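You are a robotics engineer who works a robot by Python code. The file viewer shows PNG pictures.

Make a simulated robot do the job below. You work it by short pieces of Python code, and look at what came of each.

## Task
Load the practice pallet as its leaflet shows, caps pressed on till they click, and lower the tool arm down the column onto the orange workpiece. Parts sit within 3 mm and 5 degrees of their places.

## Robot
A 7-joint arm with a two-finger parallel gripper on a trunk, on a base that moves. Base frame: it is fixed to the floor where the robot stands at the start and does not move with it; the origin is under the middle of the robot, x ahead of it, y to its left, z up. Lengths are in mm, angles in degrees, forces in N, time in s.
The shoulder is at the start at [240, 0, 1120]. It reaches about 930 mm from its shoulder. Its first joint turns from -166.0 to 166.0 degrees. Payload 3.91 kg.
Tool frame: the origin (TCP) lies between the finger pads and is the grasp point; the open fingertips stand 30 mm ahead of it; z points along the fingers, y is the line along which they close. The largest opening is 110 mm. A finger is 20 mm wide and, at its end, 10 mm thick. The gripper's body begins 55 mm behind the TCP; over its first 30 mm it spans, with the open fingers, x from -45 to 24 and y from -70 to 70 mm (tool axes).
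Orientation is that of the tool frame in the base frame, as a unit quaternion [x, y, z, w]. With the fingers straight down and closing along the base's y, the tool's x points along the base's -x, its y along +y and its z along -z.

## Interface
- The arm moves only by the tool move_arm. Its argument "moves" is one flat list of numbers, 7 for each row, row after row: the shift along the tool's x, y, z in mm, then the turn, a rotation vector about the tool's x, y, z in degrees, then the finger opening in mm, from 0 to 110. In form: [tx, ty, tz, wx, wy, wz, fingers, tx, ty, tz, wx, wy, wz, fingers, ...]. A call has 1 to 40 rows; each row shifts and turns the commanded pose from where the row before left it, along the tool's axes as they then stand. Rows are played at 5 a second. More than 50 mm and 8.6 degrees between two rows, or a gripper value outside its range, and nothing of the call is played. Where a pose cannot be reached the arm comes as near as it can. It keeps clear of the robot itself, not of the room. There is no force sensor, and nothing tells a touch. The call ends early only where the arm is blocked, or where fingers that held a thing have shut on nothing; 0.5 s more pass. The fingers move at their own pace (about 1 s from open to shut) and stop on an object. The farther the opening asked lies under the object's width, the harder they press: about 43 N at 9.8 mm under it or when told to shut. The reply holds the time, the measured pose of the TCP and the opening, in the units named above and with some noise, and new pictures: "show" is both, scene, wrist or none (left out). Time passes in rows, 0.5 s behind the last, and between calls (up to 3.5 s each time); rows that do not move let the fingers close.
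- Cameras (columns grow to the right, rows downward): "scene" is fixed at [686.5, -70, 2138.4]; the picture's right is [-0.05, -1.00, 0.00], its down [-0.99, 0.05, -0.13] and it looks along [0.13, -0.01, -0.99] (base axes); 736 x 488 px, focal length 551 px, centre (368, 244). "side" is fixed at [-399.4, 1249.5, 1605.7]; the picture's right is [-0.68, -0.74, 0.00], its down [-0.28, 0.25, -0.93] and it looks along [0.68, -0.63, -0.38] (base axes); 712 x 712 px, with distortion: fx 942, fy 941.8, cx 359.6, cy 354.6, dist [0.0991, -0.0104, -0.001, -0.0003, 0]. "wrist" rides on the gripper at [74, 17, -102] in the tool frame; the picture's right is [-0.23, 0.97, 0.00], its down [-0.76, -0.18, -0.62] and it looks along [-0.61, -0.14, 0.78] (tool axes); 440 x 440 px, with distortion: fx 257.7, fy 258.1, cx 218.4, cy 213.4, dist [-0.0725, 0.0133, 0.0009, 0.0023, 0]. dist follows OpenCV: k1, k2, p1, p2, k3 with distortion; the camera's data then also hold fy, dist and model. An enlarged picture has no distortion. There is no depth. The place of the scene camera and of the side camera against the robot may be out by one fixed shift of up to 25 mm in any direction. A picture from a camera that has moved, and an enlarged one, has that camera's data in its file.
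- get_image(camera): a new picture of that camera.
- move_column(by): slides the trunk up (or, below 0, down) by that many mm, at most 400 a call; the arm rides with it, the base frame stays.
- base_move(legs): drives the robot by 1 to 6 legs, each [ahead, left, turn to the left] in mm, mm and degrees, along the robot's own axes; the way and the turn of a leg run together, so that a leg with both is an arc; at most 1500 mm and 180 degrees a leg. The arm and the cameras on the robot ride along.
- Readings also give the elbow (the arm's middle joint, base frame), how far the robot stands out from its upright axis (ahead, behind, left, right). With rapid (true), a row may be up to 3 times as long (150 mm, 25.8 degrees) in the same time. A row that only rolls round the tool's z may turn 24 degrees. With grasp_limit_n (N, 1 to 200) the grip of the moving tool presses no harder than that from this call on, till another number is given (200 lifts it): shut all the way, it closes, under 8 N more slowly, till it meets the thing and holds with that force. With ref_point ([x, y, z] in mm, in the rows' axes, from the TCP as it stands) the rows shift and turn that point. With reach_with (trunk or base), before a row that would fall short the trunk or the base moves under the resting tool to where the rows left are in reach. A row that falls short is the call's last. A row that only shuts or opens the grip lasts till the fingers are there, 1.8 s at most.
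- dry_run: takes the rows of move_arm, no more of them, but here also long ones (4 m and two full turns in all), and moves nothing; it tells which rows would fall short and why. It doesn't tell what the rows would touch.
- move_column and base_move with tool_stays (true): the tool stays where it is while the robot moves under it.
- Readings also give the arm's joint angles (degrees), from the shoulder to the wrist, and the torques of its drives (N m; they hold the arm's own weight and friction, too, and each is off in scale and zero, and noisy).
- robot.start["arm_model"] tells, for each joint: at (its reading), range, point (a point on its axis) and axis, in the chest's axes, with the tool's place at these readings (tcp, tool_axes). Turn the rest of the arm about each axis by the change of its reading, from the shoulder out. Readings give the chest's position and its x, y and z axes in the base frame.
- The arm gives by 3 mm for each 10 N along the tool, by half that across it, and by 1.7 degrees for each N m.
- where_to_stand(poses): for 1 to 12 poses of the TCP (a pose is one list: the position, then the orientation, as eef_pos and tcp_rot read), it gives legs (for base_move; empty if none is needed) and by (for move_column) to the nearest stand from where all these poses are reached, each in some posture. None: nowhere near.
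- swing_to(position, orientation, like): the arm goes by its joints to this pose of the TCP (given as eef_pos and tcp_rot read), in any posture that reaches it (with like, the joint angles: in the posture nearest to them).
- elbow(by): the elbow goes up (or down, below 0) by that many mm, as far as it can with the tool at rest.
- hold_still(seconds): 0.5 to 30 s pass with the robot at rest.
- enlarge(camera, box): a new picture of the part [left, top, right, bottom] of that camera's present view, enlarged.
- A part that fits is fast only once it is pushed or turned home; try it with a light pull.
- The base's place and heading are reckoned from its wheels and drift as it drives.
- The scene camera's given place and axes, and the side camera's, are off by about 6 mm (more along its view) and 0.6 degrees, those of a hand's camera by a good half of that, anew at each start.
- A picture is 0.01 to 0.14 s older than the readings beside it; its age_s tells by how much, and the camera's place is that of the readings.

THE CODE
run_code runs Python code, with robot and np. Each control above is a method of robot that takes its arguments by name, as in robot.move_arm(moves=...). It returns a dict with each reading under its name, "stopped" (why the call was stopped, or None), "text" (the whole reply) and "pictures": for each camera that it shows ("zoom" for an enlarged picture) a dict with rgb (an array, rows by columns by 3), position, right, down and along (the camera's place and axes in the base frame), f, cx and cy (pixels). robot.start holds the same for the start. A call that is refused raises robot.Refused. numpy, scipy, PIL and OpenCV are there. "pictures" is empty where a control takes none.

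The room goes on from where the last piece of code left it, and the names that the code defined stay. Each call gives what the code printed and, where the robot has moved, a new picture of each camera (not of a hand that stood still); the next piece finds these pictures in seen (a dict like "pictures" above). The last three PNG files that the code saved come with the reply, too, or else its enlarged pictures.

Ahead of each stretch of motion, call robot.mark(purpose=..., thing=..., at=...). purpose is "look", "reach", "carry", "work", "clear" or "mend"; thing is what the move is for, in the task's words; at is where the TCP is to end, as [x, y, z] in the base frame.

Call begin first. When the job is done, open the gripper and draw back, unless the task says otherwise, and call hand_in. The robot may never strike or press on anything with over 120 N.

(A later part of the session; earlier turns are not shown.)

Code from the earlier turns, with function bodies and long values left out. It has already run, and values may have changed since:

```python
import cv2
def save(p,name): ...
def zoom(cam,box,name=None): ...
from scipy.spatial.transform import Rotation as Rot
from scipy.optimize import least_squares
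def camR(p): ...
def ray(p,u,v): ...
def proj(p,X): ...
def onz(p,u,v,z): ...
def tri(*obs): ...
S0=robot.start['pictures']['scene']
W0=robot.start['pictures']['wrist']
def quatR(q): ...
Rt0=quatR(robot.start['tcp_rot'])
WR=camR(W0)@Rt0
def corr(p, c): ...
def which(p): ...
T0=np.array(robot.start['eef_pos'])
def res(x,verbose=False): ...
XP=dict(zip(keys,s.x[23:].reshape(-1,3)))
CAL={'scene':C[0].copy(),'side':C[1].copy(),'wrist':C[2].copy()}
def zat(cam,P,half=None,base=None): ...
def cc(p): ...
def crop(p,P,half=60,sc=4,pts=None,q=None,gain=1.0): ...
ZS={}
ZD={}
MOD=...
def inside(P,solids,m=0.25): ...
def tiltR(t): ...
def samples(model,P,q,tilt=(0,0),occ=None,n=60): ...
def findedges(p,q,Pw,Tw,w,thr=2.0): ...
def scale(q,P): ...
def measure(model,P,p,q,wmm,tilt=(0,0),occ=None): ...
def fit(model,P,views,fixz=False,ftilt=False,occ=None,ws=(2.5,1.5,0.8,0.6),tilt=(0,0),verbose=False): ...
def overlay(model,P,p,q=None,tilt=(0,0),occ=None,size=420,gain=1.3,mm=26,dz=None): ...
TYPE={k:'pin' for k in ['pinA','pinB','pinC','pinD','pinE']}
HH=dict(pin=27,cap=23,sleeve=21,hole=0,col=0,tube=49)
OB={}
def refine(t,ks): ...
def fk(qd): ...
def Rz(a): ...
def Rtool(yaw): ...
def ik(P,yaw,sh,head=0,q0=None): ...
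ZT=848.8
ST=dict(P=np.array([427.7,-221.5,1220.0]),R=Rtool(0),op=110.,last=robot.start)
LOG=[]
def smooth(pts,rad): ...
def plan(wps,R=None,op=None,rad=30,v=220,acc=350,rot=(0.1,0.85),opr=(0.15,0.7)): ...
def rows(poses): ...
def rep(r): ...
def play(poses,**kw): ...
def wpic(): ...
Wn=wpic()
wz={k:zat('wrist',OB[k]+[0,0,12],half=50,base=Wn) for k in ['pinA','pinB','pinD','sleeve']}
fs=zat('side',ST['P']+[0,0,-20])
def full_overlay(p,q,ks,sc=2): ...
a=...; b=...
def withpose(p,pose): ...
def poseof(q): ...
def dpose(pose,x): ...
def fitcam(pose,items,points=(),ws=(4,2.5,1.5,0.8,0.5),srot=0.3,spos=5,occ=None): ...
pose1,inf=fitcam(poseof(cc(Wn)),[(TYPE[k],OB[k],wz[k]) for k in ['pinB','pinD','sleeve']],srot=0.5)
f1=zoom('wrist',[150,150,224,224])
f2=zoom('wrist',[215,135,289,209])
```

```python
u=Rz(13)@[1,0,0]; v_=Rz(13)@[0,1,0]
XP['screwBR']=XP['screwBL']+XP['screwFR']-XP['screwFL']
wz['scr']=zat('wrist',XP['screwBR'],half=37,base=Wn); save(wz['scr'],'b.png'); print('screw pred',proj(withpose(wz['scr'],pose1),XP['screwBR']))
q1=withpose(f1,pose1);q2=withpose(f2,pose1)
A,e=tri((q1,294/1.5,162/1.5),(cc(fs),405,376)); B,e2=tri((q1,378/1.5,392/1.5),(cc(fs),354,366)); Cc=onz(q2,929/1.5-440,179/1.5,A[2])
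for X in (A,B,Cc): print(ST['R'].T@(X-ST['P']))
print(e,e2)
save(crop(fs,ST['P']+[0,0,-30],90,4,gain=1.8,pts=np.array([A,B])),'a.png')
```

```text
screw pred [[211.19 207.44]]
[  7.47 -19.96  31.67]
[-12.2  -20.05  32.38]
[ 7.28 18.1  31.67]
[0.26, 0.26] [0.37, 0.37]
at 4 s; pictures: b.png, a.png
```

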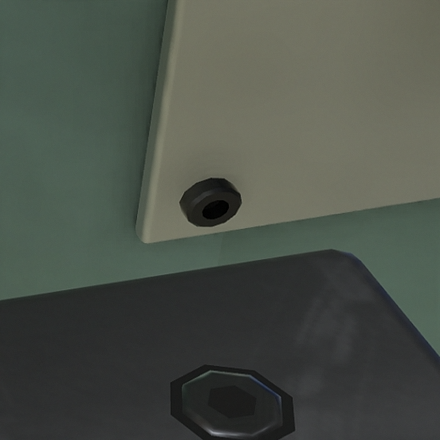

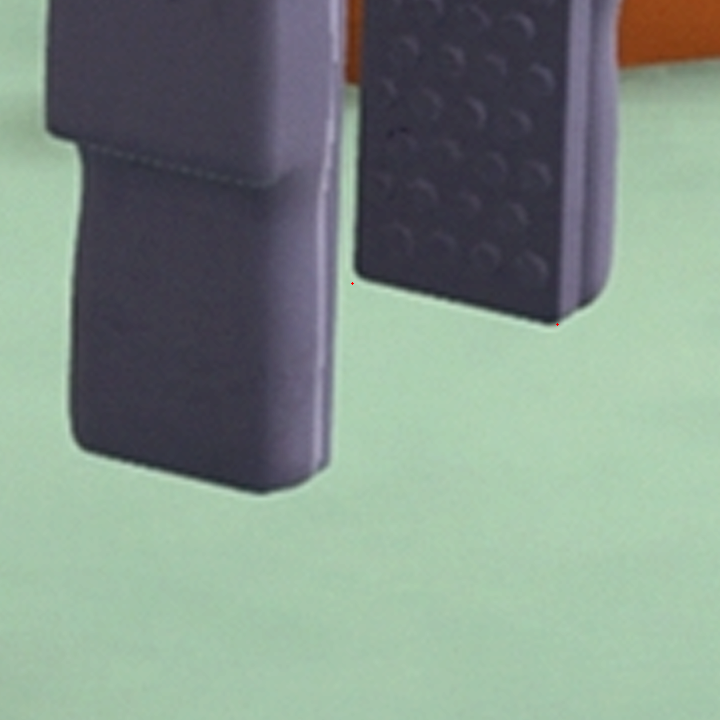

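```python
def toolR(p): return camR(p).T@WR
Rt=toolR(Wn); print(np.degrees(Rot.from_matrix(Rt@ST['R'].T).as_rotvec()))
tip=ST['P']+ST['R']@[-2.4,-0.95,31.7]; tcp=tip-Rt@[0,0,30]
HE_P=Rt.T@(pose1[0]-tcp); HE_R=pose1[1]@Rt; print(HE_P)
OFF=dict(t=tcp-ST['P'],yaw=0.0,at=ST['P'].copy())   # world = at+t+Rz(yaw)(cmd-at)
def w2c(P): return OFF['at']+Rz(-OFF['yaw'])@(np.array(P,float)-OFF['at']-OFF['t'])
def c2w(P): return OFF['at']+OFF['t']+Rz(OFF['yaw'])@(np.array(P,float)-OFF['at'])
def mark(purpose,thing,Pw): robot.mark(purpose=purpose,thing=thing,at=[round(float(a),1) for a in w2c(Pw)])
def wguess(Wn):
    Rt=Rz(OFF['yaw'])@toolR(Wn); return (c2w(ST['P'])+Rt@HE_P,HE_R@Rt.T)
def tcp_of(pose):
    Rt=pose[1].T@HE_R; return pose[0]-Rt@HE_P,Rt
def wzoom(Wn,pose,P,half=45):
    u,v=proj(withpose(Wn,pose),P)[0]; u=np.clip(u,half,440-half); v=np.clip(v,half,440-half)
    p=zoom('wrist',[round(u-half),round(v-half),round(u+half),round(v+half)]); p['cam']='wrist'; return p
def handocc(pose,op,bodies=()):
    T,Rt=tcp_of(pose)
    def occ(Q):
        L_=(Q-T)@Rt; x,y,z=L_[...,0],np.abs(L_[...,1]),L_[...,2]
        o=(np.abs(x)<11)&(y>op/2-0.6)&(y<op/2+11)&(z<31)&(z>-56)
        o|=(np.abs(x)<12)&(y>op/2-0.6)&(y<op/2+16)&(z<4)&(z>-56)
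        o|=(x>-46)&(x<26)&(y<72)&(z<-53)&(z>-80)
        for t,P in bodies: o|=inside(Q-P,[(r,a-0.4,b+0.4,0) for r,a,b,_ in MOD[t]['solid']],-0.6)
        return o
    return occ
def check(k,cams=('scene','side')):
    vs=[zat(c,OB[k]+[0,0,10]) for c in cams]
    out=[fit(TYPE[k],OB[k],[v],fixz=True,ws=(2,1,0.6)) for v in vs]
    print('check',k,[((P-OB[k])[:2].round(2).tolist(),i['n'],i['med']) for P,i in out]); return out
G=46.0
check('pinB',('side',))
tgt=OB['pinB']+[0,0,G]; mark('reach','workpiece pin',tgt)
play(plan([np.r_[w2c(tgt)[:2],ST['P'][2]],w2c(tgt)],rad=[(45,25)]))
```

```text
[-0.25 -0.16 -0.17]
[  77.69   19.14 -107.16]
check pinB [([-0.09, -0.05], [166], 0.044)]
t 5.2 cmd [833.47 -46.34 896.59] meas-cmd [-1.87  0.54 -0.59] fk-cmd [-1.74 -1.57 -1.29] rot [-0.32 -0.27 -0.14] op 36.3 stop None 
  q [-35.9, 90.9, 93.9, 80.9, 88.4, 86.0, 122.3] tq [1.15, 22.1, -8.03, 0.54, 0.14, -0.09, -0.14] elbow [552.5, 183.8, 1121.1] chest [139.6, -0.7, 1119.4]
at 5 s; pictures: scene, wrist, side, 121_zoom.png
```

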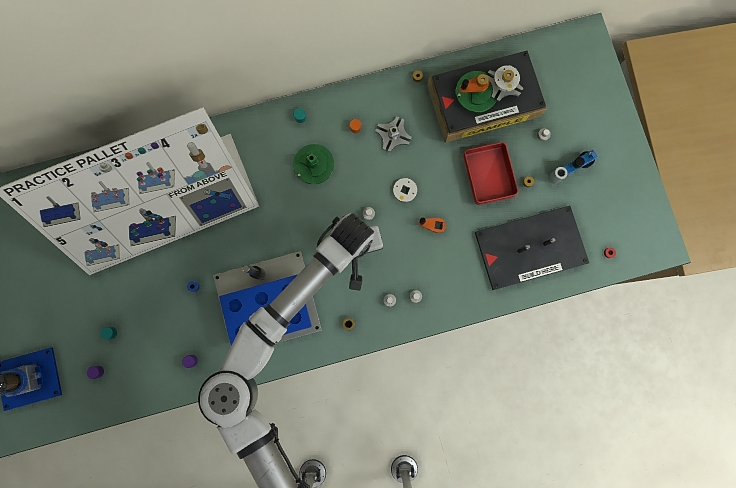

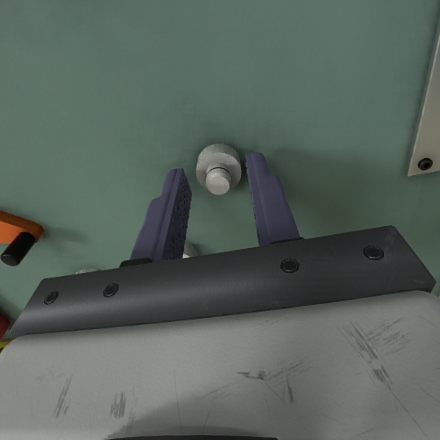

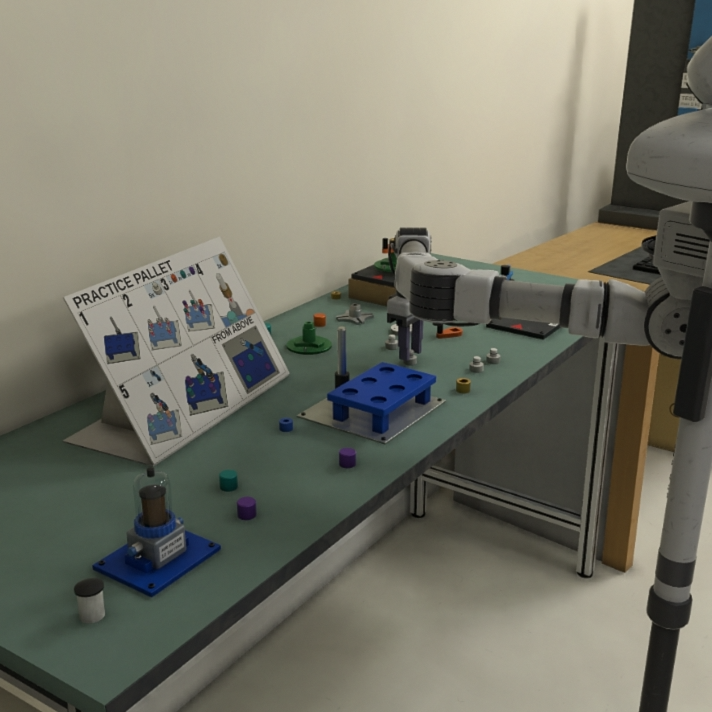

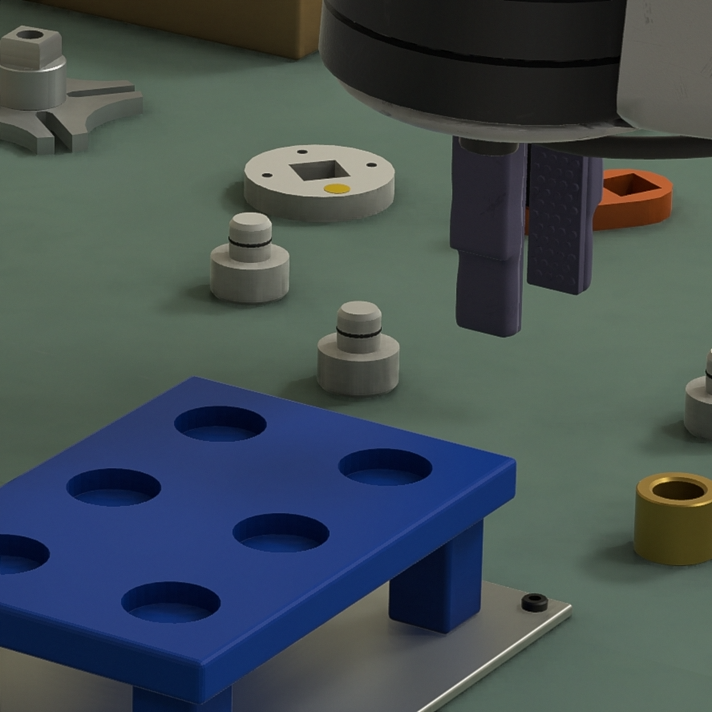

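```python
print(ST['last']['tcp_rot'],Rot.from_matrix(ST['R']).as_quat()*100)
def rdeg(R): return np.degrees(Rot.from_matrix(R).as_rotvec())
print('fk rot',[rdeg(fk(l[2]['joint angles'])[1]@l[1].T) for l in LOG])
def locate(ks,held=None,ws=(4,2.5,1.5,0.8,0.5),show=True,srot=0.1):
    Wn=wpic(); g=wguess(Wn); bodies=[]
    if held is not None:
        T,Rt=tcp_of(g); bodies=[(held[0],T+Rt@held[1])]
    items=[(TYPE[k],OB[k],wzoom(Wn,g,OB[k]+[0,0,HH[TYPE[k]]/2])) for k in ks]
    pose,inf=fitcam(g,items,ws=ws,srot=srot,occ=handocc(g,ST['last']['opening'],bodies))
    T,Rt=tcp_of(pose)
    print('tcp world',T,'err vs expected',T-c2w(ST['P']),'rot read',rdeg(toolR(Wn)@ST['R'].T),'fit rot',inf['x'][:3],'n',inf['n'],'med',round(inf['med'],3),'sd',inf['sd'][3:])
    if show: save(np.hstack([overlay(t,P,p,withpose(p,pose),size=330,occ=handocc(pose,ST['last']['opening'],bodies)) for t,P,p in items][:5]),'a.png')
    return T,Rt,pose,Wn
T,Rt,pose,Wn=locate(['pinB']); print('pin in tool',Rt.T@(OB['pinB']-T))
fs=zat('side',OB['pinB']); save(crop(fs,OB['pinB']+[0,0,15],90,4,gain=1.8,pts=T+np.array([[x,y,30] for x in (-10,10) for y in (-19,19)])@Rt.T),'b.png')
```

```text
[-0.112, 0.994, -0.003, 0.002] [-11.32  99.36   0.     0.  ]
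fk rot [array([-0.32, -0.18, -0.21]), array([-0.27, -0.15, -0.22])]
tcp world [836.14 -47.31 894.6 ] err vs expected [ 0.2  -0.72 -0.28] rot read [-0.28 -0.07 -0.11] fit rot [-0. -0. -0.] n [163] med 0.027 sd [0.41 0.28 0.57]
pin in tool [ 0.04  0.97 45.72]
at 5 s; pictures: a.png, b.png
```

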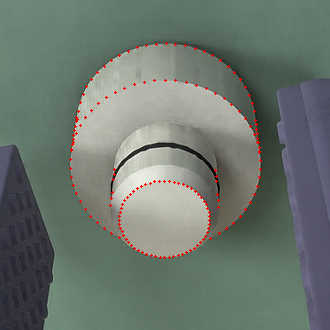

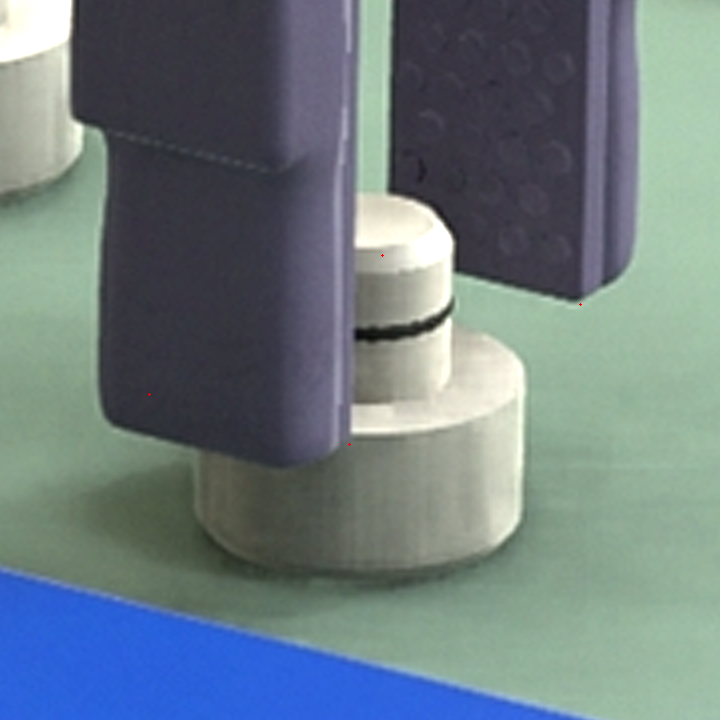

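```python
OFF['t']=T-ST['P']; OFF['at']=ST['P'].copy()
def grip(op=0,**kw): return play([(ST['P'].copy(),ST['R'],op)],**kw)
def carry(dst,zc,R=None,rad=((30,30),(35,16)),**kw):
    a=ST['P'].copy(); d=w2c(dst); z=zc-OFF['t'][2]
    return plan([np.r_[a[:2],z],np.r_[d[:2],z],d],R=R,rad=list(rad),**kw)
grip(0,grasp_limit_n=25)
mark('carry','workpiece pin',OB['hBL']+[0,0,G-7])
play(carry(OB['hBL']+[0,0,G+4],978,rad=((50,45),(35,18))))
```

```text
t 6.6 cmd [833.47 -46.34 896.59] meas-cmd [-1.87  0.24 -0.59] fk-cmd [-1.74 -1.57 -1.29] rot [-0.32 -0.27 -0.14] op 13.8 stop None 
  q [-35.9, 90.9, 93.9, 80.9, 88.4, 86.0, 122.3] tq [0.81, 22.08, -8.32, -0.08, 0.01, -0.03, -0.09] elbow [552.5, 183.8, 1121.1] chest [139.6, -0.7, 1119.4]
t 9.7 cmd [718.15 224.19 956.88] meas-cmd [-1.75  1.91 -1.38] fk-cmd [-1.13  0.42 -0.48] rot [ 0.1   0.13 -0.14] op 13.8 stop None 
  q [-73.9, 94.4, 87.8, 97.1, 85.5, 91.8, 143.7] tq [1.03, 20.43, -8.65, 0.01, 0.07, -0.06, -0.13] elbow [373.9, 334.7, 1149.6] chest [139.7, -0.7, 1119.4]
at 10 s; pictures: scene, wrist, side
```

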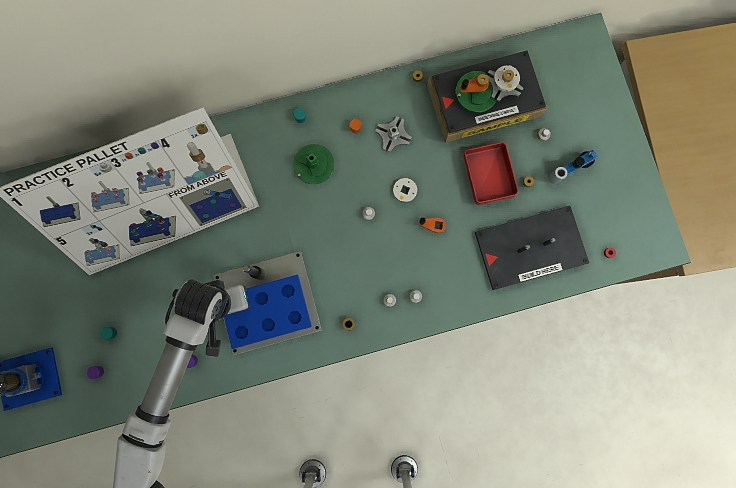

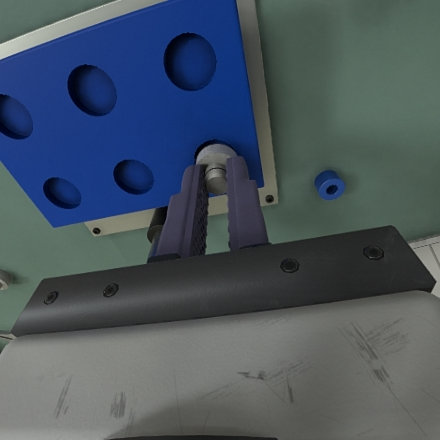

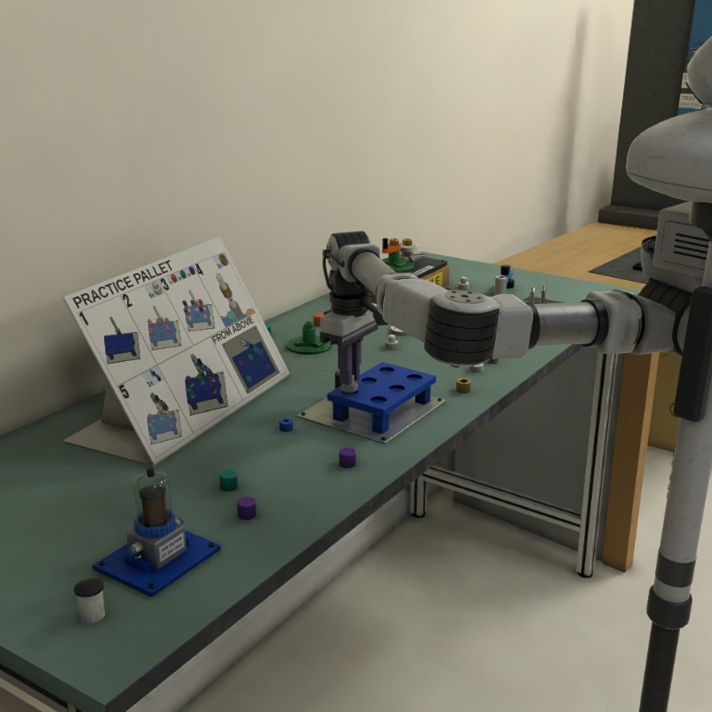

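```python
def heldfit(t,inhand,T,Rt,pose,Wn,side=True,ftilt=True,bodies=(),ws=(2,1.2,0.8,0.5)):
    P0=T+Rt@np.array(inhand,float); occ=handocc(pose,ST['last']['opening']+1,bodies)
    pw=wzoom(Wn,pose,P0+[0,0,12],half=42); vs=[(pw,withpose(pw,pose))]
    if side: pd=zat('side',P0+[0,0,10]); vs.append((pd,cc(pd)))
    P,inf=fit(t,P0,vs,occ=occ,ws=ws)
    print('held',P,inf['n'],inf['med'],'in tool',Rt.T@(P-T))
    tl=(0,0)
    if ftilt:
        P,inf=fit(t,P,vs,occ=occ,ws=(0.8,0.5),ftilt=True); tl=inf['tilt']; print(' with tilt',P,tl,inf['med'],'in tool',Rt.T@(P-T))
    save(np.hstack([overlay(t,P,p,q,tilt=tl,occ=occ,size=480,gain=1.5) for p,q in vs]),'b.png')
    return P,tl
T,Rt,pose,Wn=locate(['hFL','hFM','hBM','hBR','hFR'],held=('pin',[0,0,46]),srot=0.3)
P,tl=heldfit('pin',[0,0,46],T,Rt,pose,Wn); print('to hole',OB['hBL']-P)
g=onz(corr(S0,CAL['scene']),390,300,ZT+20); ZS['pinA']=zat('scene',g)
OB['pinA'],inf=fit('pin',np.r_[g[:2],ZT],[ZS['pinA']],fixz=True,ws=(4,2.5,1.5,0.8,0.6)); print(OB['pinA'],inf['med'],inf['n'])
```

```text
tcp world [720.68 224.48 955.55] err vs expected [-0.14  1.26  0.65] rot read [ 0.16  0.1  -0.07] fit rot [-0.02  0.06 -0.07] n [60, 60, 60, 60, 39] med 0.021 sd [0.46 0.44 0.45]
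held [720.59 224.57 909.87] [80, 66] 0.058 in tool [-0.03 -0.02 45.68]
 with tilt [720.47 224.71 909.81] [0.36 0.38] 0.042 in tool [ 0.06  0.14 45.74]
to hole [ 0.35 -1.5  -4.91]
[ 718.75 -118.21  848.8 ] 0.044 [145]
at 10 s; pictures: a.png, b.png
```

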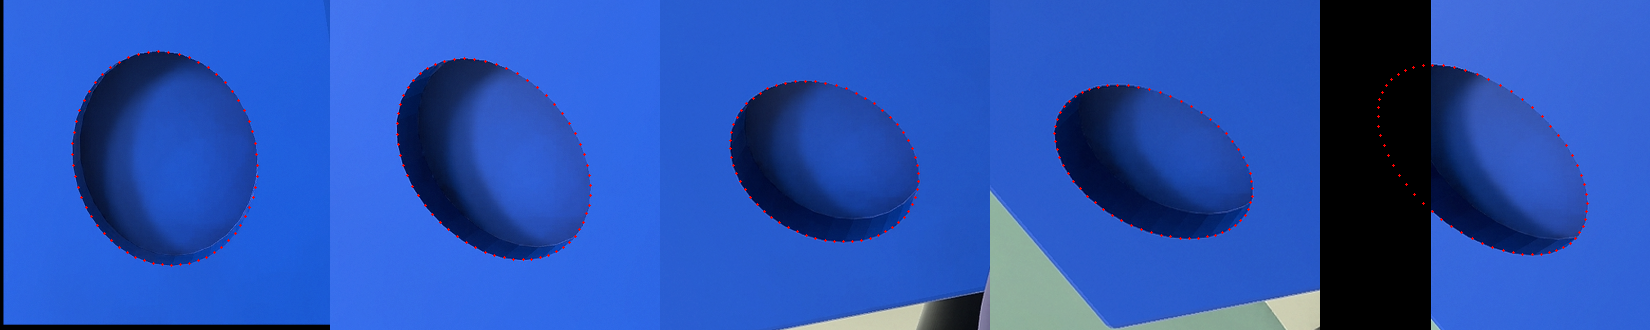

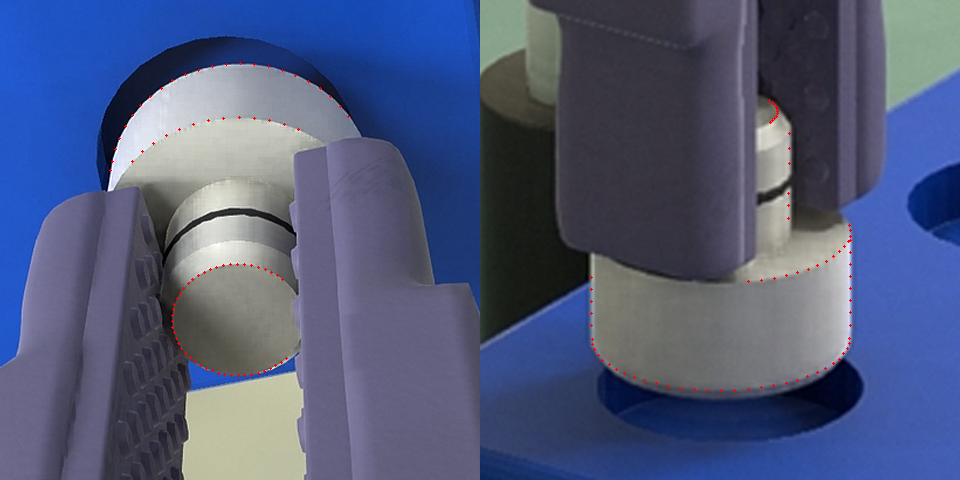

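```python
MAP=[]  # (cmd, offset) pairs for this stand
MAP+= [(np.array([761.84,-50.58,928.75]),np.array([2.47,-0.26,-1.71])),(OFF['at'].copy(),OFF['t'].copy())]
def setoff(T):
    OFF['t']=T-ST['P']; OFF['at']=ST['P'].copy(); MAP.append((OFF['at'].copy(),OFF['t'].copy())); print('offset',OFF['t'])
setoff(T)
def insert(dxy,dzs,R=None):
    a=ST['P'].copy(); d=Rz(-OFF['yaw'])@np.r_[dxy[:2],0]
    return play([(a+d+[0,0,-z],ST['R'] if R is None else R,ST['op']) for z in dzs])
def seat(P,h):
    d=OB[h]-P; g=-d[2]; return insert(d,[g*0.4,g,g+3,g+5.5,g+7.1])
seat(P,'hBL')
T,Rt,pose,Wn=locate(['hFL','hFM','hBM','hBR'],held=('pin',[0,0,46]),srot=0.3,show=False)
P,tl=heldfit('pin',[0,0,45.7],T,Rt,pose,Wn); print('to hole',OB['hBL']-P)
```

```text
offset [ 2.53  0.29 -1.33]
t 11.0 cmd [718.5  222.68 944.87] meas-cmd [-0.5   1.12  0.53] fk-cmd [-0.36  1.   -0.03] rot [ 0.1   0.13 -0.14] op 13.8 stop None 
  q [-73.7, 93.6, 88.8, 97.1, 86.4, 90.9, 143.6] tq [0.41, 18.51, -7.99, 0.09, 0.21, -0.21, -0.11] elbow [374.5, 337.5, 1142.0] chest [139.5, -0.8, 1119.4]
tcp world [721.59 223.11 943.74] err vs expected [0.56 0.13 0.21] rot read [ 0.08  0.08 -0.05] fit rot [ 0.05  0.08 -0.09] n [60, 60, 60, 60] med 0.022 sd [0.48 0.45 0.44]
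held [721.23 223.23 898.63] [65, 46] 0.066 in tool [ 0.22  0.07 45.11]
 with tilt [721.32 223.35 898.66] [ 0.28 -0.25] 0.051 in tool [ 0.11  0.17 45.09]
to hole [-0.5  -0.14  6.24]
at 11 s; pictures: scene, wrist, side, b.png
```

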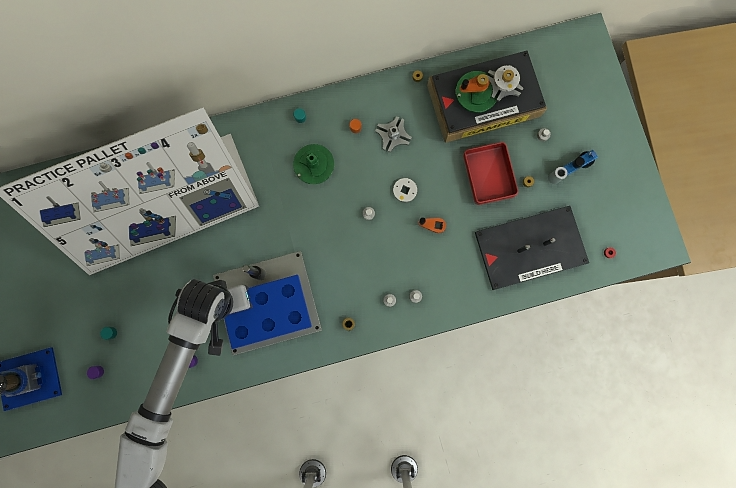

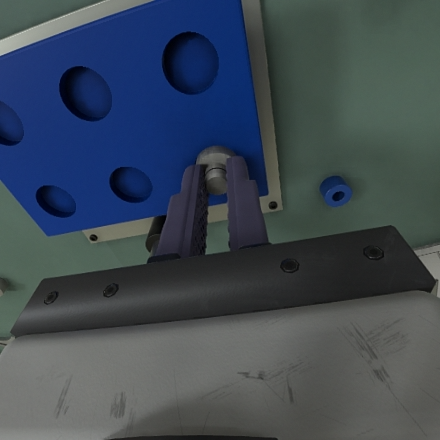

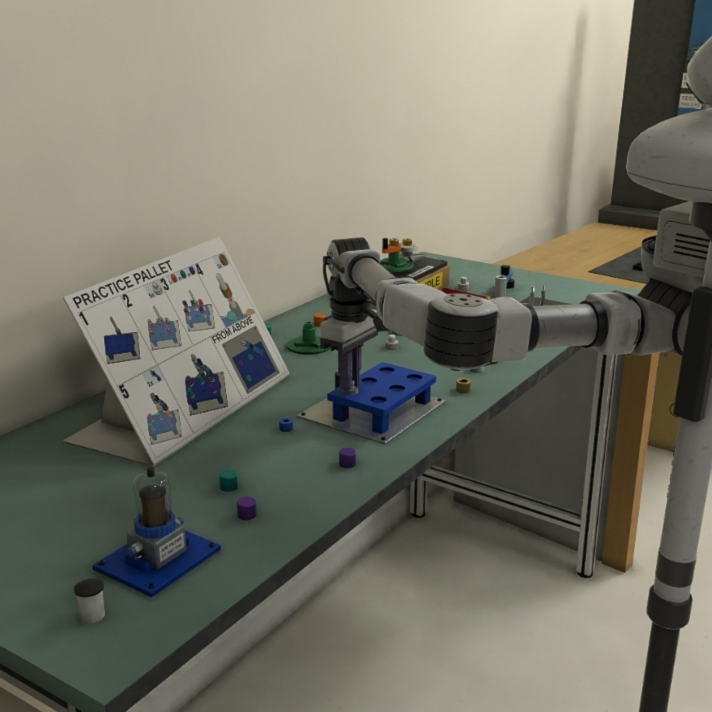

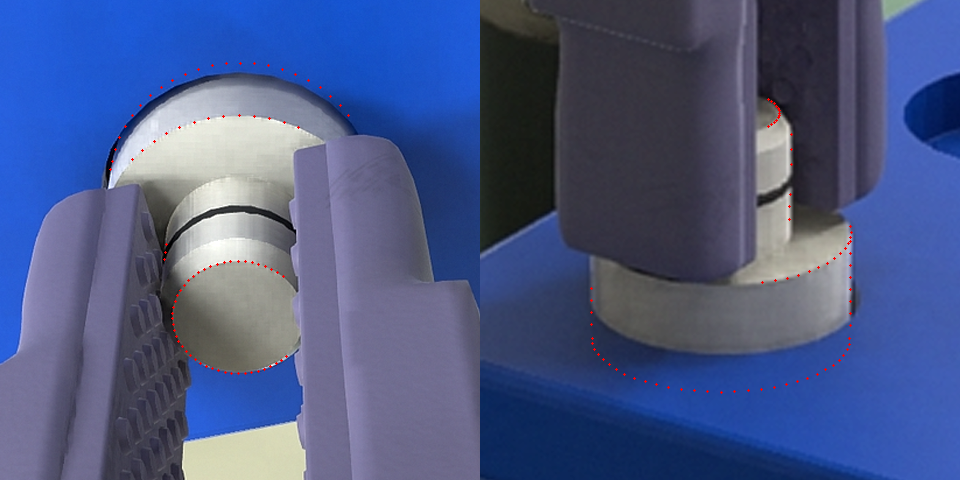

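```python
HOLES=['hBL','hBM','hBR','hFL','hFM','hFR']; PC=np.mean([OB[h] for h in HOLES],0); ZP=904.87
def palletocc(Q):
    L_=(Q-PC)@Rz(13); o=(abs(L_[...,0])<60)&(abs(L_[...,1])<90)&(Q[...,2]<ZP-0.25)&(Q[...,2]>ZP-14)
    for h in HOLES: o&=np.hypot(Q[...,0]-OB[h][0],Q[...,1]-OB[h][1])>14.2
    return o
_handocc=handocc
def handocc(pose,op,bodies=()):
    f=_handocc(pose,op,bodies); return lambda Q:f(Q)|palletocc(Q)
P,tl=heldfit('pin',[0,0,45.7],T,Rt,pose,Wn,ws=(0.8,0.5))
check('pinA',('scene',))
def release(op,thing):
    mark('clear',thing,c2w(ST['P'])); return grip(op)
release(36,'workpiece pin')
OFF['t']=np.array([2.5,-0.6,-1.8])
tgt=OB['pinA']+[0,0,G]; mark('reach','workpiece pin',tgt)
play(carry(tgt,975,rad=((16,30),(70,55))))
T,Rt,pose,Wn=locate(['pinA','pinD']); print('pin in tool',Rt.T@(OB['pinA']-T))
```

```text
held [721.23 223.23 898.63] [59, 38] 0.06 in tool [ 0.23  0.07 45.12]
 with tilt [721.29 223.38 898.68] [ 0.33 -0.2 ] 0.044 in tool [ 0.14  0.2  45.07]
check pinA [([-0.0, -0.03], [144], 0.04)]
t 11.7 cmd [718.5  222.68 944.87] meas-cmd [ 0.4   0.62 -2.57] fk-cmd [-0.44  0.52 -1.61] rot [ 0.1   0.13 -0.14] op 35.8 stop None 
  q [-73.7, 93.5, 88.9, 97.2, 86.5, 90.8, 143.6] tq [0.83, 19.91, -8.22, 0.14, 0.02, -0.04, -0.14] elbow [374.5, 335.1, 1145.6] chest [139.6, -0.7, 1119.3]
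t 15.1 cmd [ 716.25 -117.61  896.6 ] meas-cmd [ 1.85 -0.19 -1.  ] fk-cmd [ 0.22 -0.44 -1.53] rot [ 0.1   0.13 -0.14] op 35.8 stop None 
  q [-38.6, 93.1, 95.2, 105.4, 88.2, 84.4, 100.5] tq [0.94, 18.31, -8.16, 0.29, 0.1, -0.09, -0.07] elbow [540.5, 195.5, 1136.7] chest [139.6, -0.7, 1119.4]
tcp world [ 720.46 -118.8   894.93] err vs expected [ 1.7  -0.59  0.13] rot read [ 0.07  0.15 -0.1 ] fit rot [ 0.02 -0.   -0.06] n [167, 164] med 0.042 sd [0.27 0.27 0.26]
pin in tool [ 1.43  0.86 46.13]
at 15 s; pictures: scene, wrist, side, b.png, a.png
```

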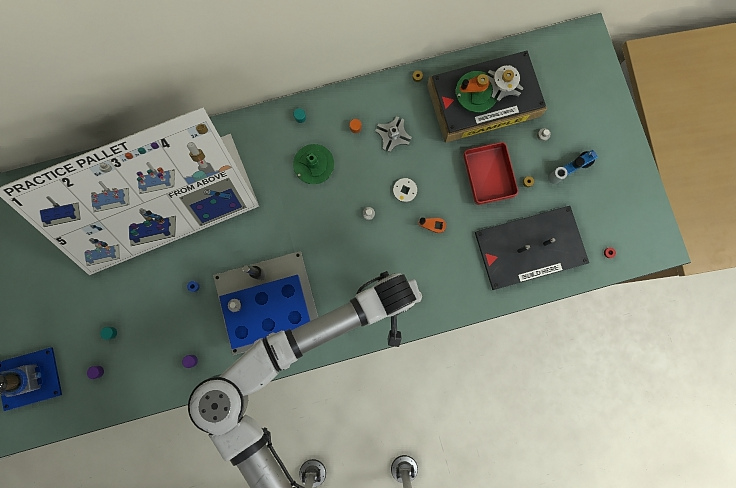

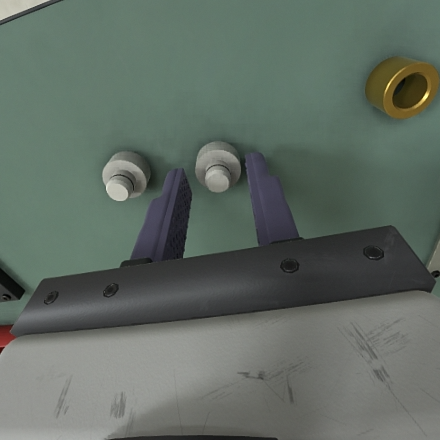

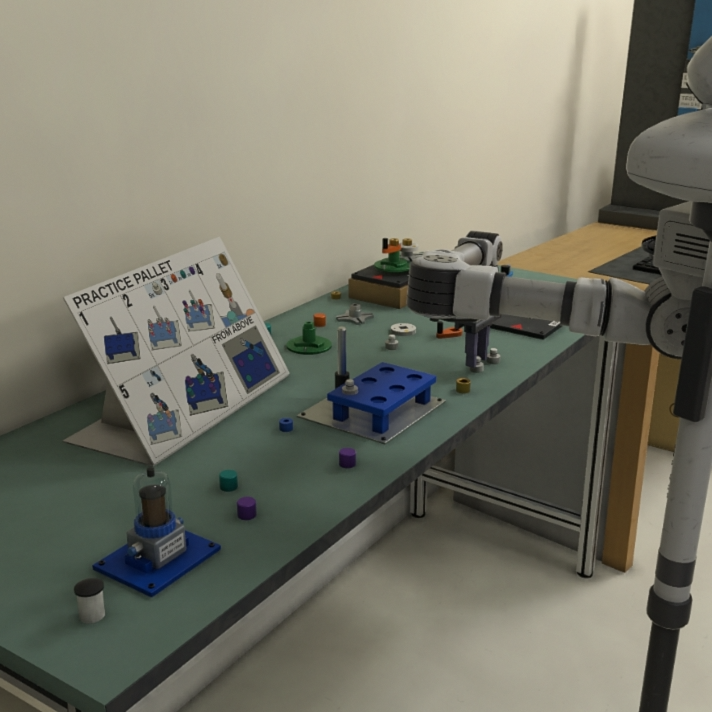

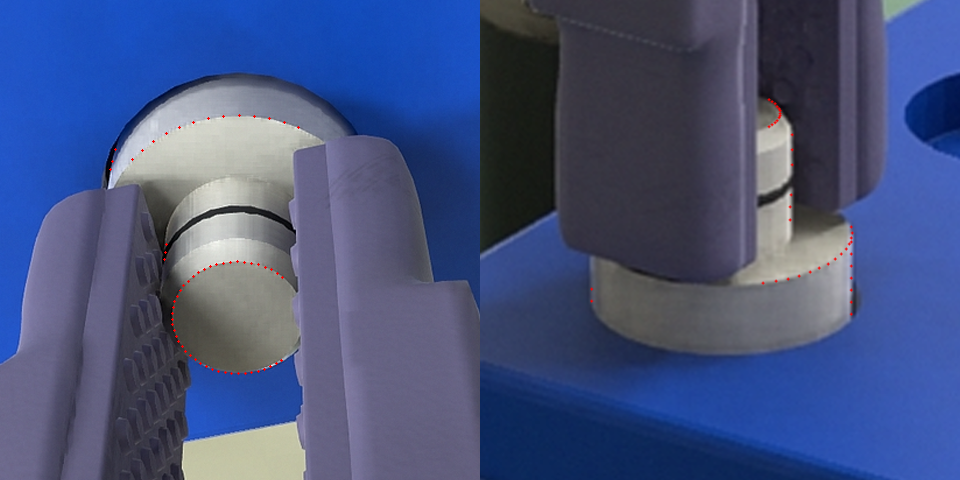

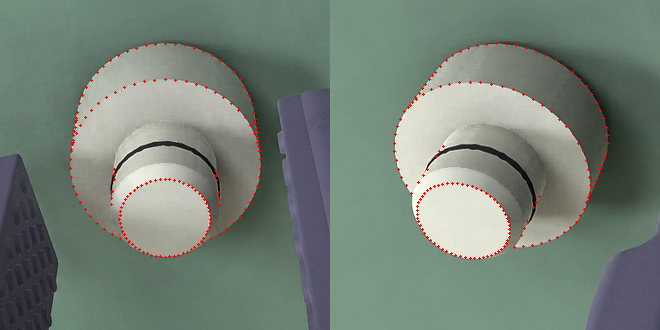

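```python
setoff(T)
def addpin(h,P=None):
    k='p'+h[1:]; TYPE[k]='pin'; OB[k]=OB[h]-[0,0,6.5] if P is None else P; return k
k=addpin('hBL'); vs=[zat(c,OB[k]) for c in ('scene','side')]
OB[k],inf=fit('pin',OB[k],vs,occ=palletocc,ws=(1.5,0.8,0.5)); print(OB[k]-OB['hBL'],inf['med'])
ih=Rt.T@(OB['pinA']-T); ih[1]=0
grip(0)
OFF['t']=np.array([2.7,0.3,-1.4])
dst=OB['hFL']-ST['R']@ih; mark('carry','workpiece pin',dst-[0,0,6.5])
play(carry(dst+[0,0,4],978,rad=((55,50),(35,18))))
T,Rt,pose,Wn=locate(['hFM','hBM','hBR','hFR'],held=('pin',ih),srot=0.2)
P,tl=heldfit('pin',ih,T,Rt,pose,Wn); print('to hole',OB['hFL']-P)
```

```text
offset [ 4.2  -1.19 -1.67]
[ 0.64  0.12 -6.94] 0.046
t 16.4 cmd [ 716.25 -117.61  896.6 ] meas-cmd [ 1.85 -0.29 -0.6 ] fk-cmd [ 0.75 -0.54 -0.32] rot [ 0.1   0.13 -0.14] op 13.9 stop None 
  q [-38.6, 93.2, 95.1, 105.4, 88.2, 84.4, 100.5] tq [0.83, 18.15, -7.78, -0.06, 0.05, -0.07, -0.13] elbow [543.4, 197.8, 1136.9] chest [139.6, -0.7, 1119.4]
t 19.9 cmd [660.99 209.72 956.37] meas-cmd [-0.69  0.58  0.43] fk-cmd [-0.49 -0.14 -0.14] rot [ 0.1   0.13 -0.14] op 13.9 stop None 
  q [-81.5, 94.4, 86.9, 109.6, 84.8, 91.6, 138.8] tq [0.97, 18.25, -7.93, 0.08, 0.1, 0.04, -0.1] elbow [329.0, 349.3, 1151.3] chest [139.6, -0.7, 1119.5]
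tcp world [663.98 209.57 956.01] err vs expected [ 0.29 -0.45  1.04] rot read [ 0.09  0.13 -0.1 ] fit rot [-0.    0.05 -0.  ] n [60, 21, 60, 60] med 0.021 sd [0.41 0.49 0.63]
held [662.32 209.32 909.66] [92, 73] 0.038 in tool [ 1.54  0.03 46.36]
 with tilt [662.3  209.36 909.64] [0.11 0.07] 0.036 in tool [ 1.55  0.06 46.37]
to hole [-0.01  0.34 -4.81]
at 20 s; pictures: scene, wrist, side, a.png, b.png
```

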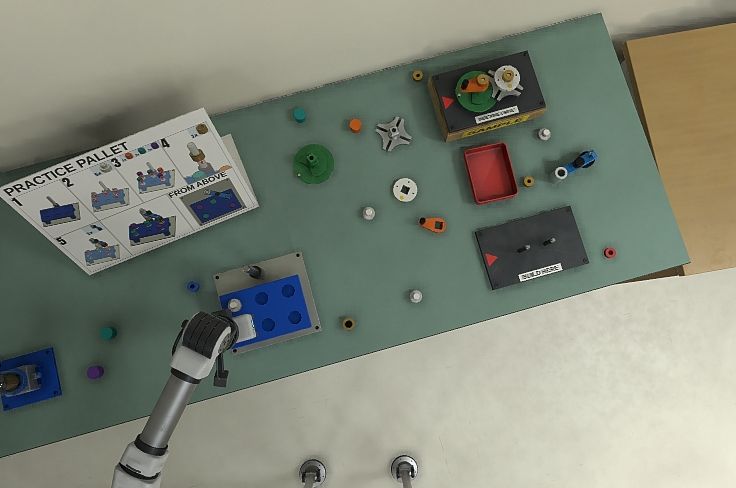

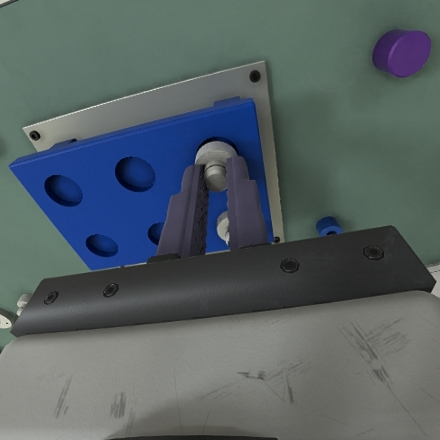

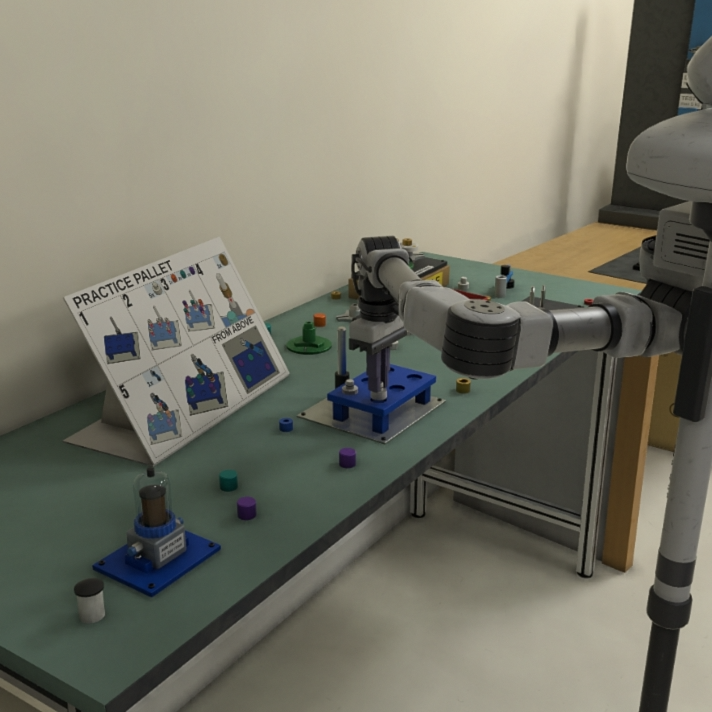

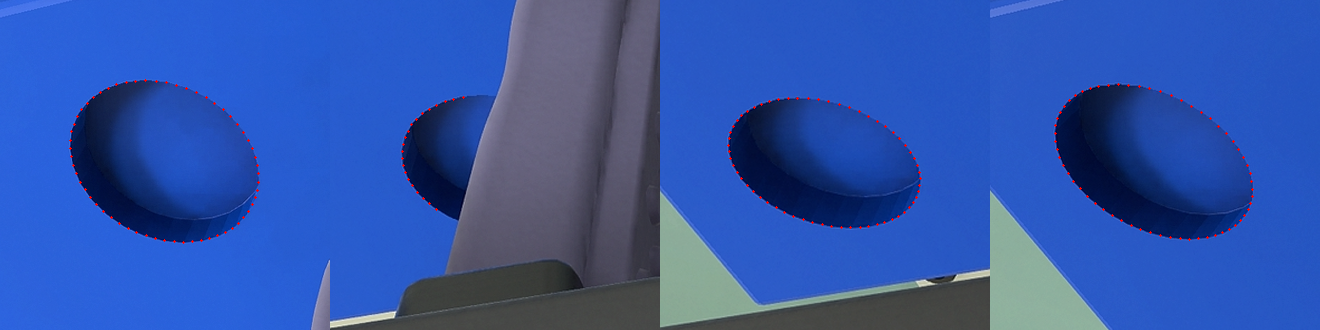

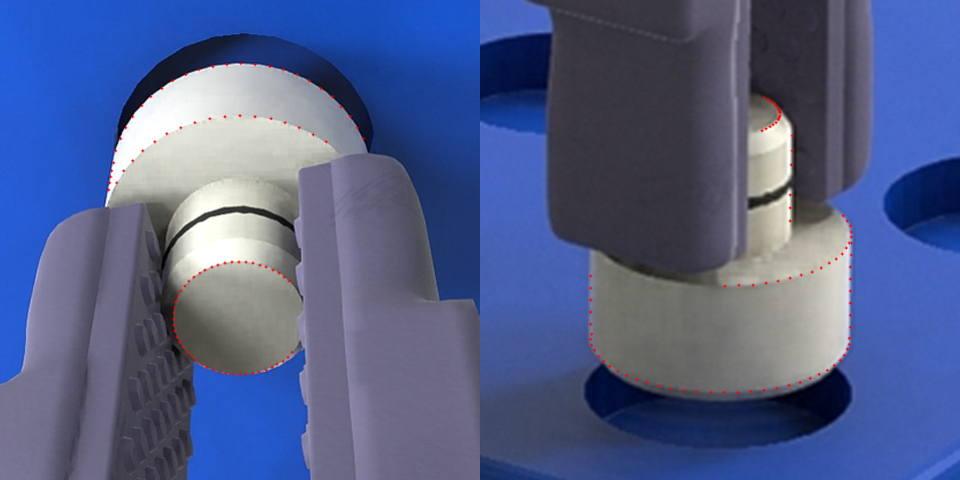

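```python
setoff(T); ih=Rt.T@(P-T)
seat(P+[0.2,0,0],'hFL')
T,Rt,pose,Wn=locate(['hFM','hBR','hFR'],held=('pin',ih),srot=0.2,show=False)
P,tl=heldfit('pin',ih,T,Rt,pose,Wn); print('to hole',OB['hFL']-P)
assert ZP-P[2]>5.5
addpin('hFL',np.r_[P[:2],ZP-7])
o=check('pinD',('scene',)); assert np.linalg.norm(o[0][0]-OB['pinD'])<0.5 and o[0][1]['med']<0.1
release(36,'workpiece pin')
OFF['t']=np.array([4.0,-1.4,-1.7])
tgt=OB['pinD']+[0,0,G]; mark('reach','workpiece pin',tgt)
play(carry(tgt,975,rad=((16,30),(70,55))))
T,Rt,pose,Wn=locate(['pinD']); print('pin in tool',Rt.T@(OB['pinD']-T))
```

```text
offset [ 2.99 -0.15 -0.36]
t 21.1 cmd [660.78 210.06 944.46] meas-cmd [-0.18  1.04 -0.06] fk-cmd [-1.03 -0.05  0.01] rot [ 0.1   0.13 -0.14] op 13.9 stop None 
  q [-81.6, 93.6, 88.1, 109.8, 85.9, 90.8, 138.8] tq [0.41, 16.58, -6.69, 0.08, 0.16, 0.01, -0.14] elbow [327.0, 348.3, 1143.5] chest [139.5, -0.8, 1119.6]
tcp world [663.58 210.47 944.12] err vs expected [-0.18  0.56  0.02] rot read [ 0.05  0.16 -0.13] fit rot [0.   0.04 0.01] n [60, 46, 60] med 0.019 sd [0.42 0.47 0.71]
held [661.8  210.18 898.04] [68, 50] 0.038 in tool [ 1.67  0.05 46.09]
 with tilt [661.93 210.12 898.09] [-0.16 -0.36] 0.027 in tool [ 1.55 -0.04 46.04]
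to hole [ 0.36 -0.42  6.75]
check pinD [([0.06, 0.03], [126], 0.039)]
t 21.9 cmd [660.78 210.06 944.46] meas-cmd [-0.98  0.74  0.14] fk-cmd [-1.5   0.44 -0.83] rot [ 0.1   0.13 -0.14] op 35.8 stop None 
  q [-81.7, 93.6, 88.2, 109.9, 86.0, 90.7, 138.8] tq [0.76, 18.04, -8.41, -0.27, 0.07, -0.01, -0.11] elbow [324.9, 347.8, 1140.5] chest [139.5, -0.7, 1119.5]
t 25.6 cmd [ 720.83 -176.47  896.38] meas-cmd [2.67 0.27 0.02] fk-cmd [ 1.66 -0.37 -1.39] rot [ 0.1   0.13 -0.14] op 35.8 stop None 
  q [-30.0, 92.8, 95.2, 100.7, 88.1, 84.5, 96.7] tq [1.07, 18.94, -7.72, 0.0, 0.08, -0.05, -0.08] elbow [570.9, 151.0, 1135.9] chest [140.9, -0.5, 1119.8]
tcp world [ 725.45 -177.11  895.26] err vs expected [0.62 0.76 0.58] rot read [ 0.08  0.09 -0.1 ] fit rot [-0.  0.  0.] n [165] med 0.029 sd [0.4  0.28 0.57]
pin in tool [ 0.72 -0.68 46.58]
at 26 s; pictures: scene, wrist, side, b.png, a.png
```

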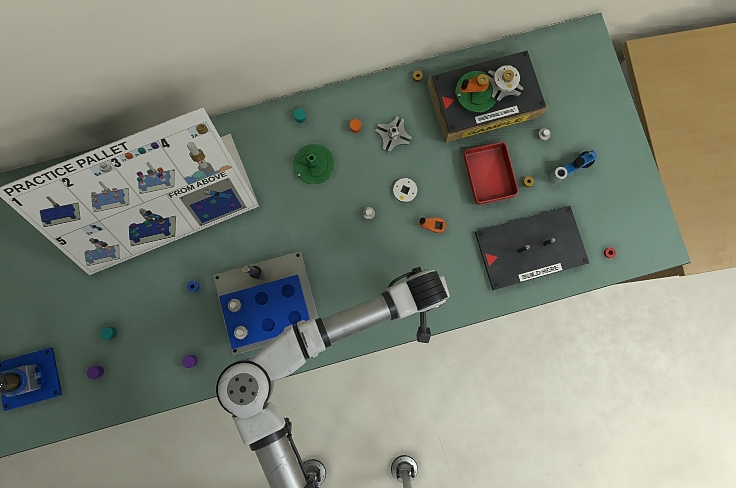

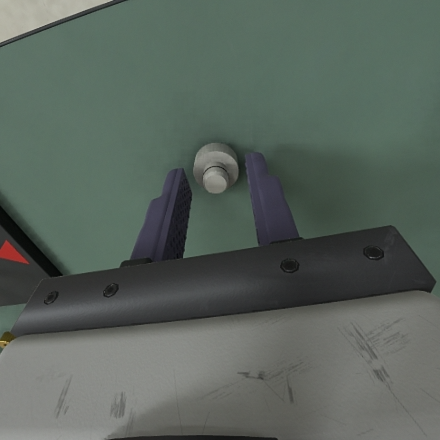

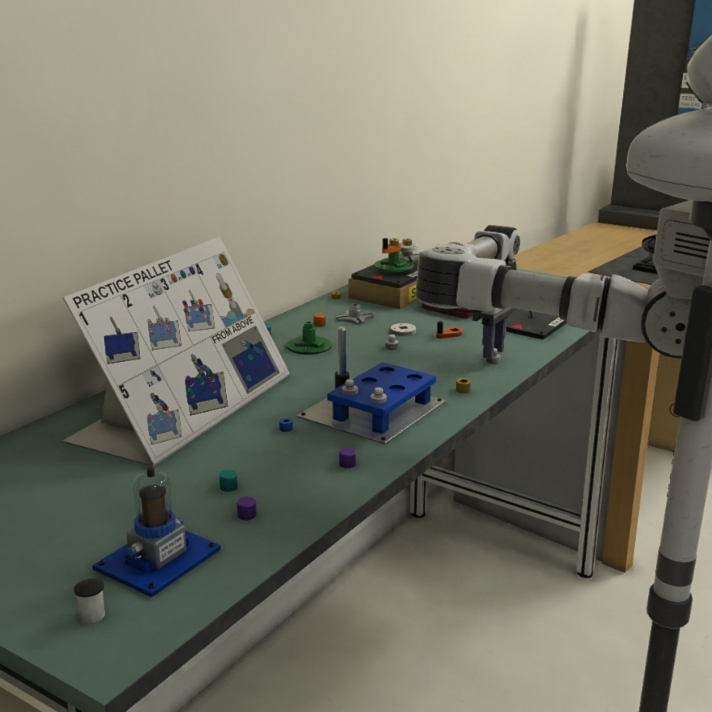

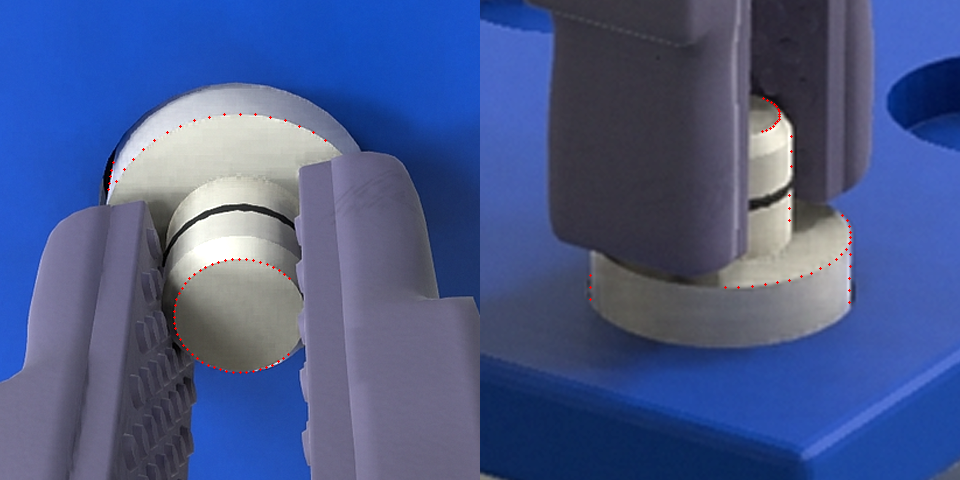

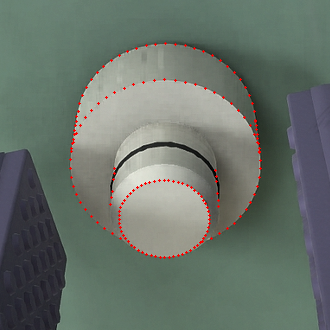

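```python
setoff(T); ih=Rt.T@(OB['pinD']-T); ih[1]=0
grip(0)
OFF['t']=np.array([2.9,0.2,-0.9])
dst=OB['hBM']-ST['R']@ih; mark('carry','workpiece pin',dst-[0,0,7])
play(carry(dst+[0,0,4],978,rad=((55,50),(35,18))))
T,Rt,pose,Wn=locate(['hFM','hBR','hFR'],held=('pin',ih),srot=0.1)
P,tl=heldfit('pin',ih,T,Rt,pose,Wn); print('to hole',OB['hBM']-P)
```

```text
offset [ 4.62 -0.64 -1.12]
t 27.3 cmd [ 720.83 -176.47  896.38] meas-cmd [ 2.67  0.17 -0.08] fk-cmd [ 1.84 -0.75 -0.7 ] rot [ 0.1   0.13 -0.14] op 13.8 stop None 
  q [-30.0, 92.8, 95.1, 100.7, 88.1, 84.5, 96.7] tq [0.87, 19.18, -8.29, -0.1, -0.06, -0.01, -0.08] elbow [570.9, 151.0, 1135.9] chest [140.9, -0.5, 1119.8]
t 30.8 cmd [732.12 164.69 956.4 ] meas-cmd [ 0.98  1.01 -2.1 ] fk-cmd [ 0.54  0.13 -0.75] rot [ 0.1   0.13 -0.14] op 13.8 stop None 
  q [-68.2, 94.7, 88.2, 99.0, 85.1, 91.2, 136.2] tq [0.7, 19.53, -8.33, 0.01, 0.04, -0.08, -0.09] elbow [406.7, 321.7, 1149.3] chest [140.3, -0.7, 1120.5]
tcp world [735.55 165.49 953.87] err vs expected [ 0.53  0.6  -1.62] rot read [-0.    0.14 -0.1 ] fit rot [0.   0.01 0.  ] n [60, 60, 60] med 0.026 sd [0.28 0.29 0.31]
held [734.54 165.35 907.47] [90, 74] 0.047 in tool [ 0.91  0.06 46.41]
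 with tilt [734.55 165.29 907.46] [-0.19 -0.02] 0.044 in tool [ 0.9  -0.   46.42]
to hole [-0.23 -0.56 -2.55]
at 31 s; pictures: scene, wrist, side, a.png, b.png
```

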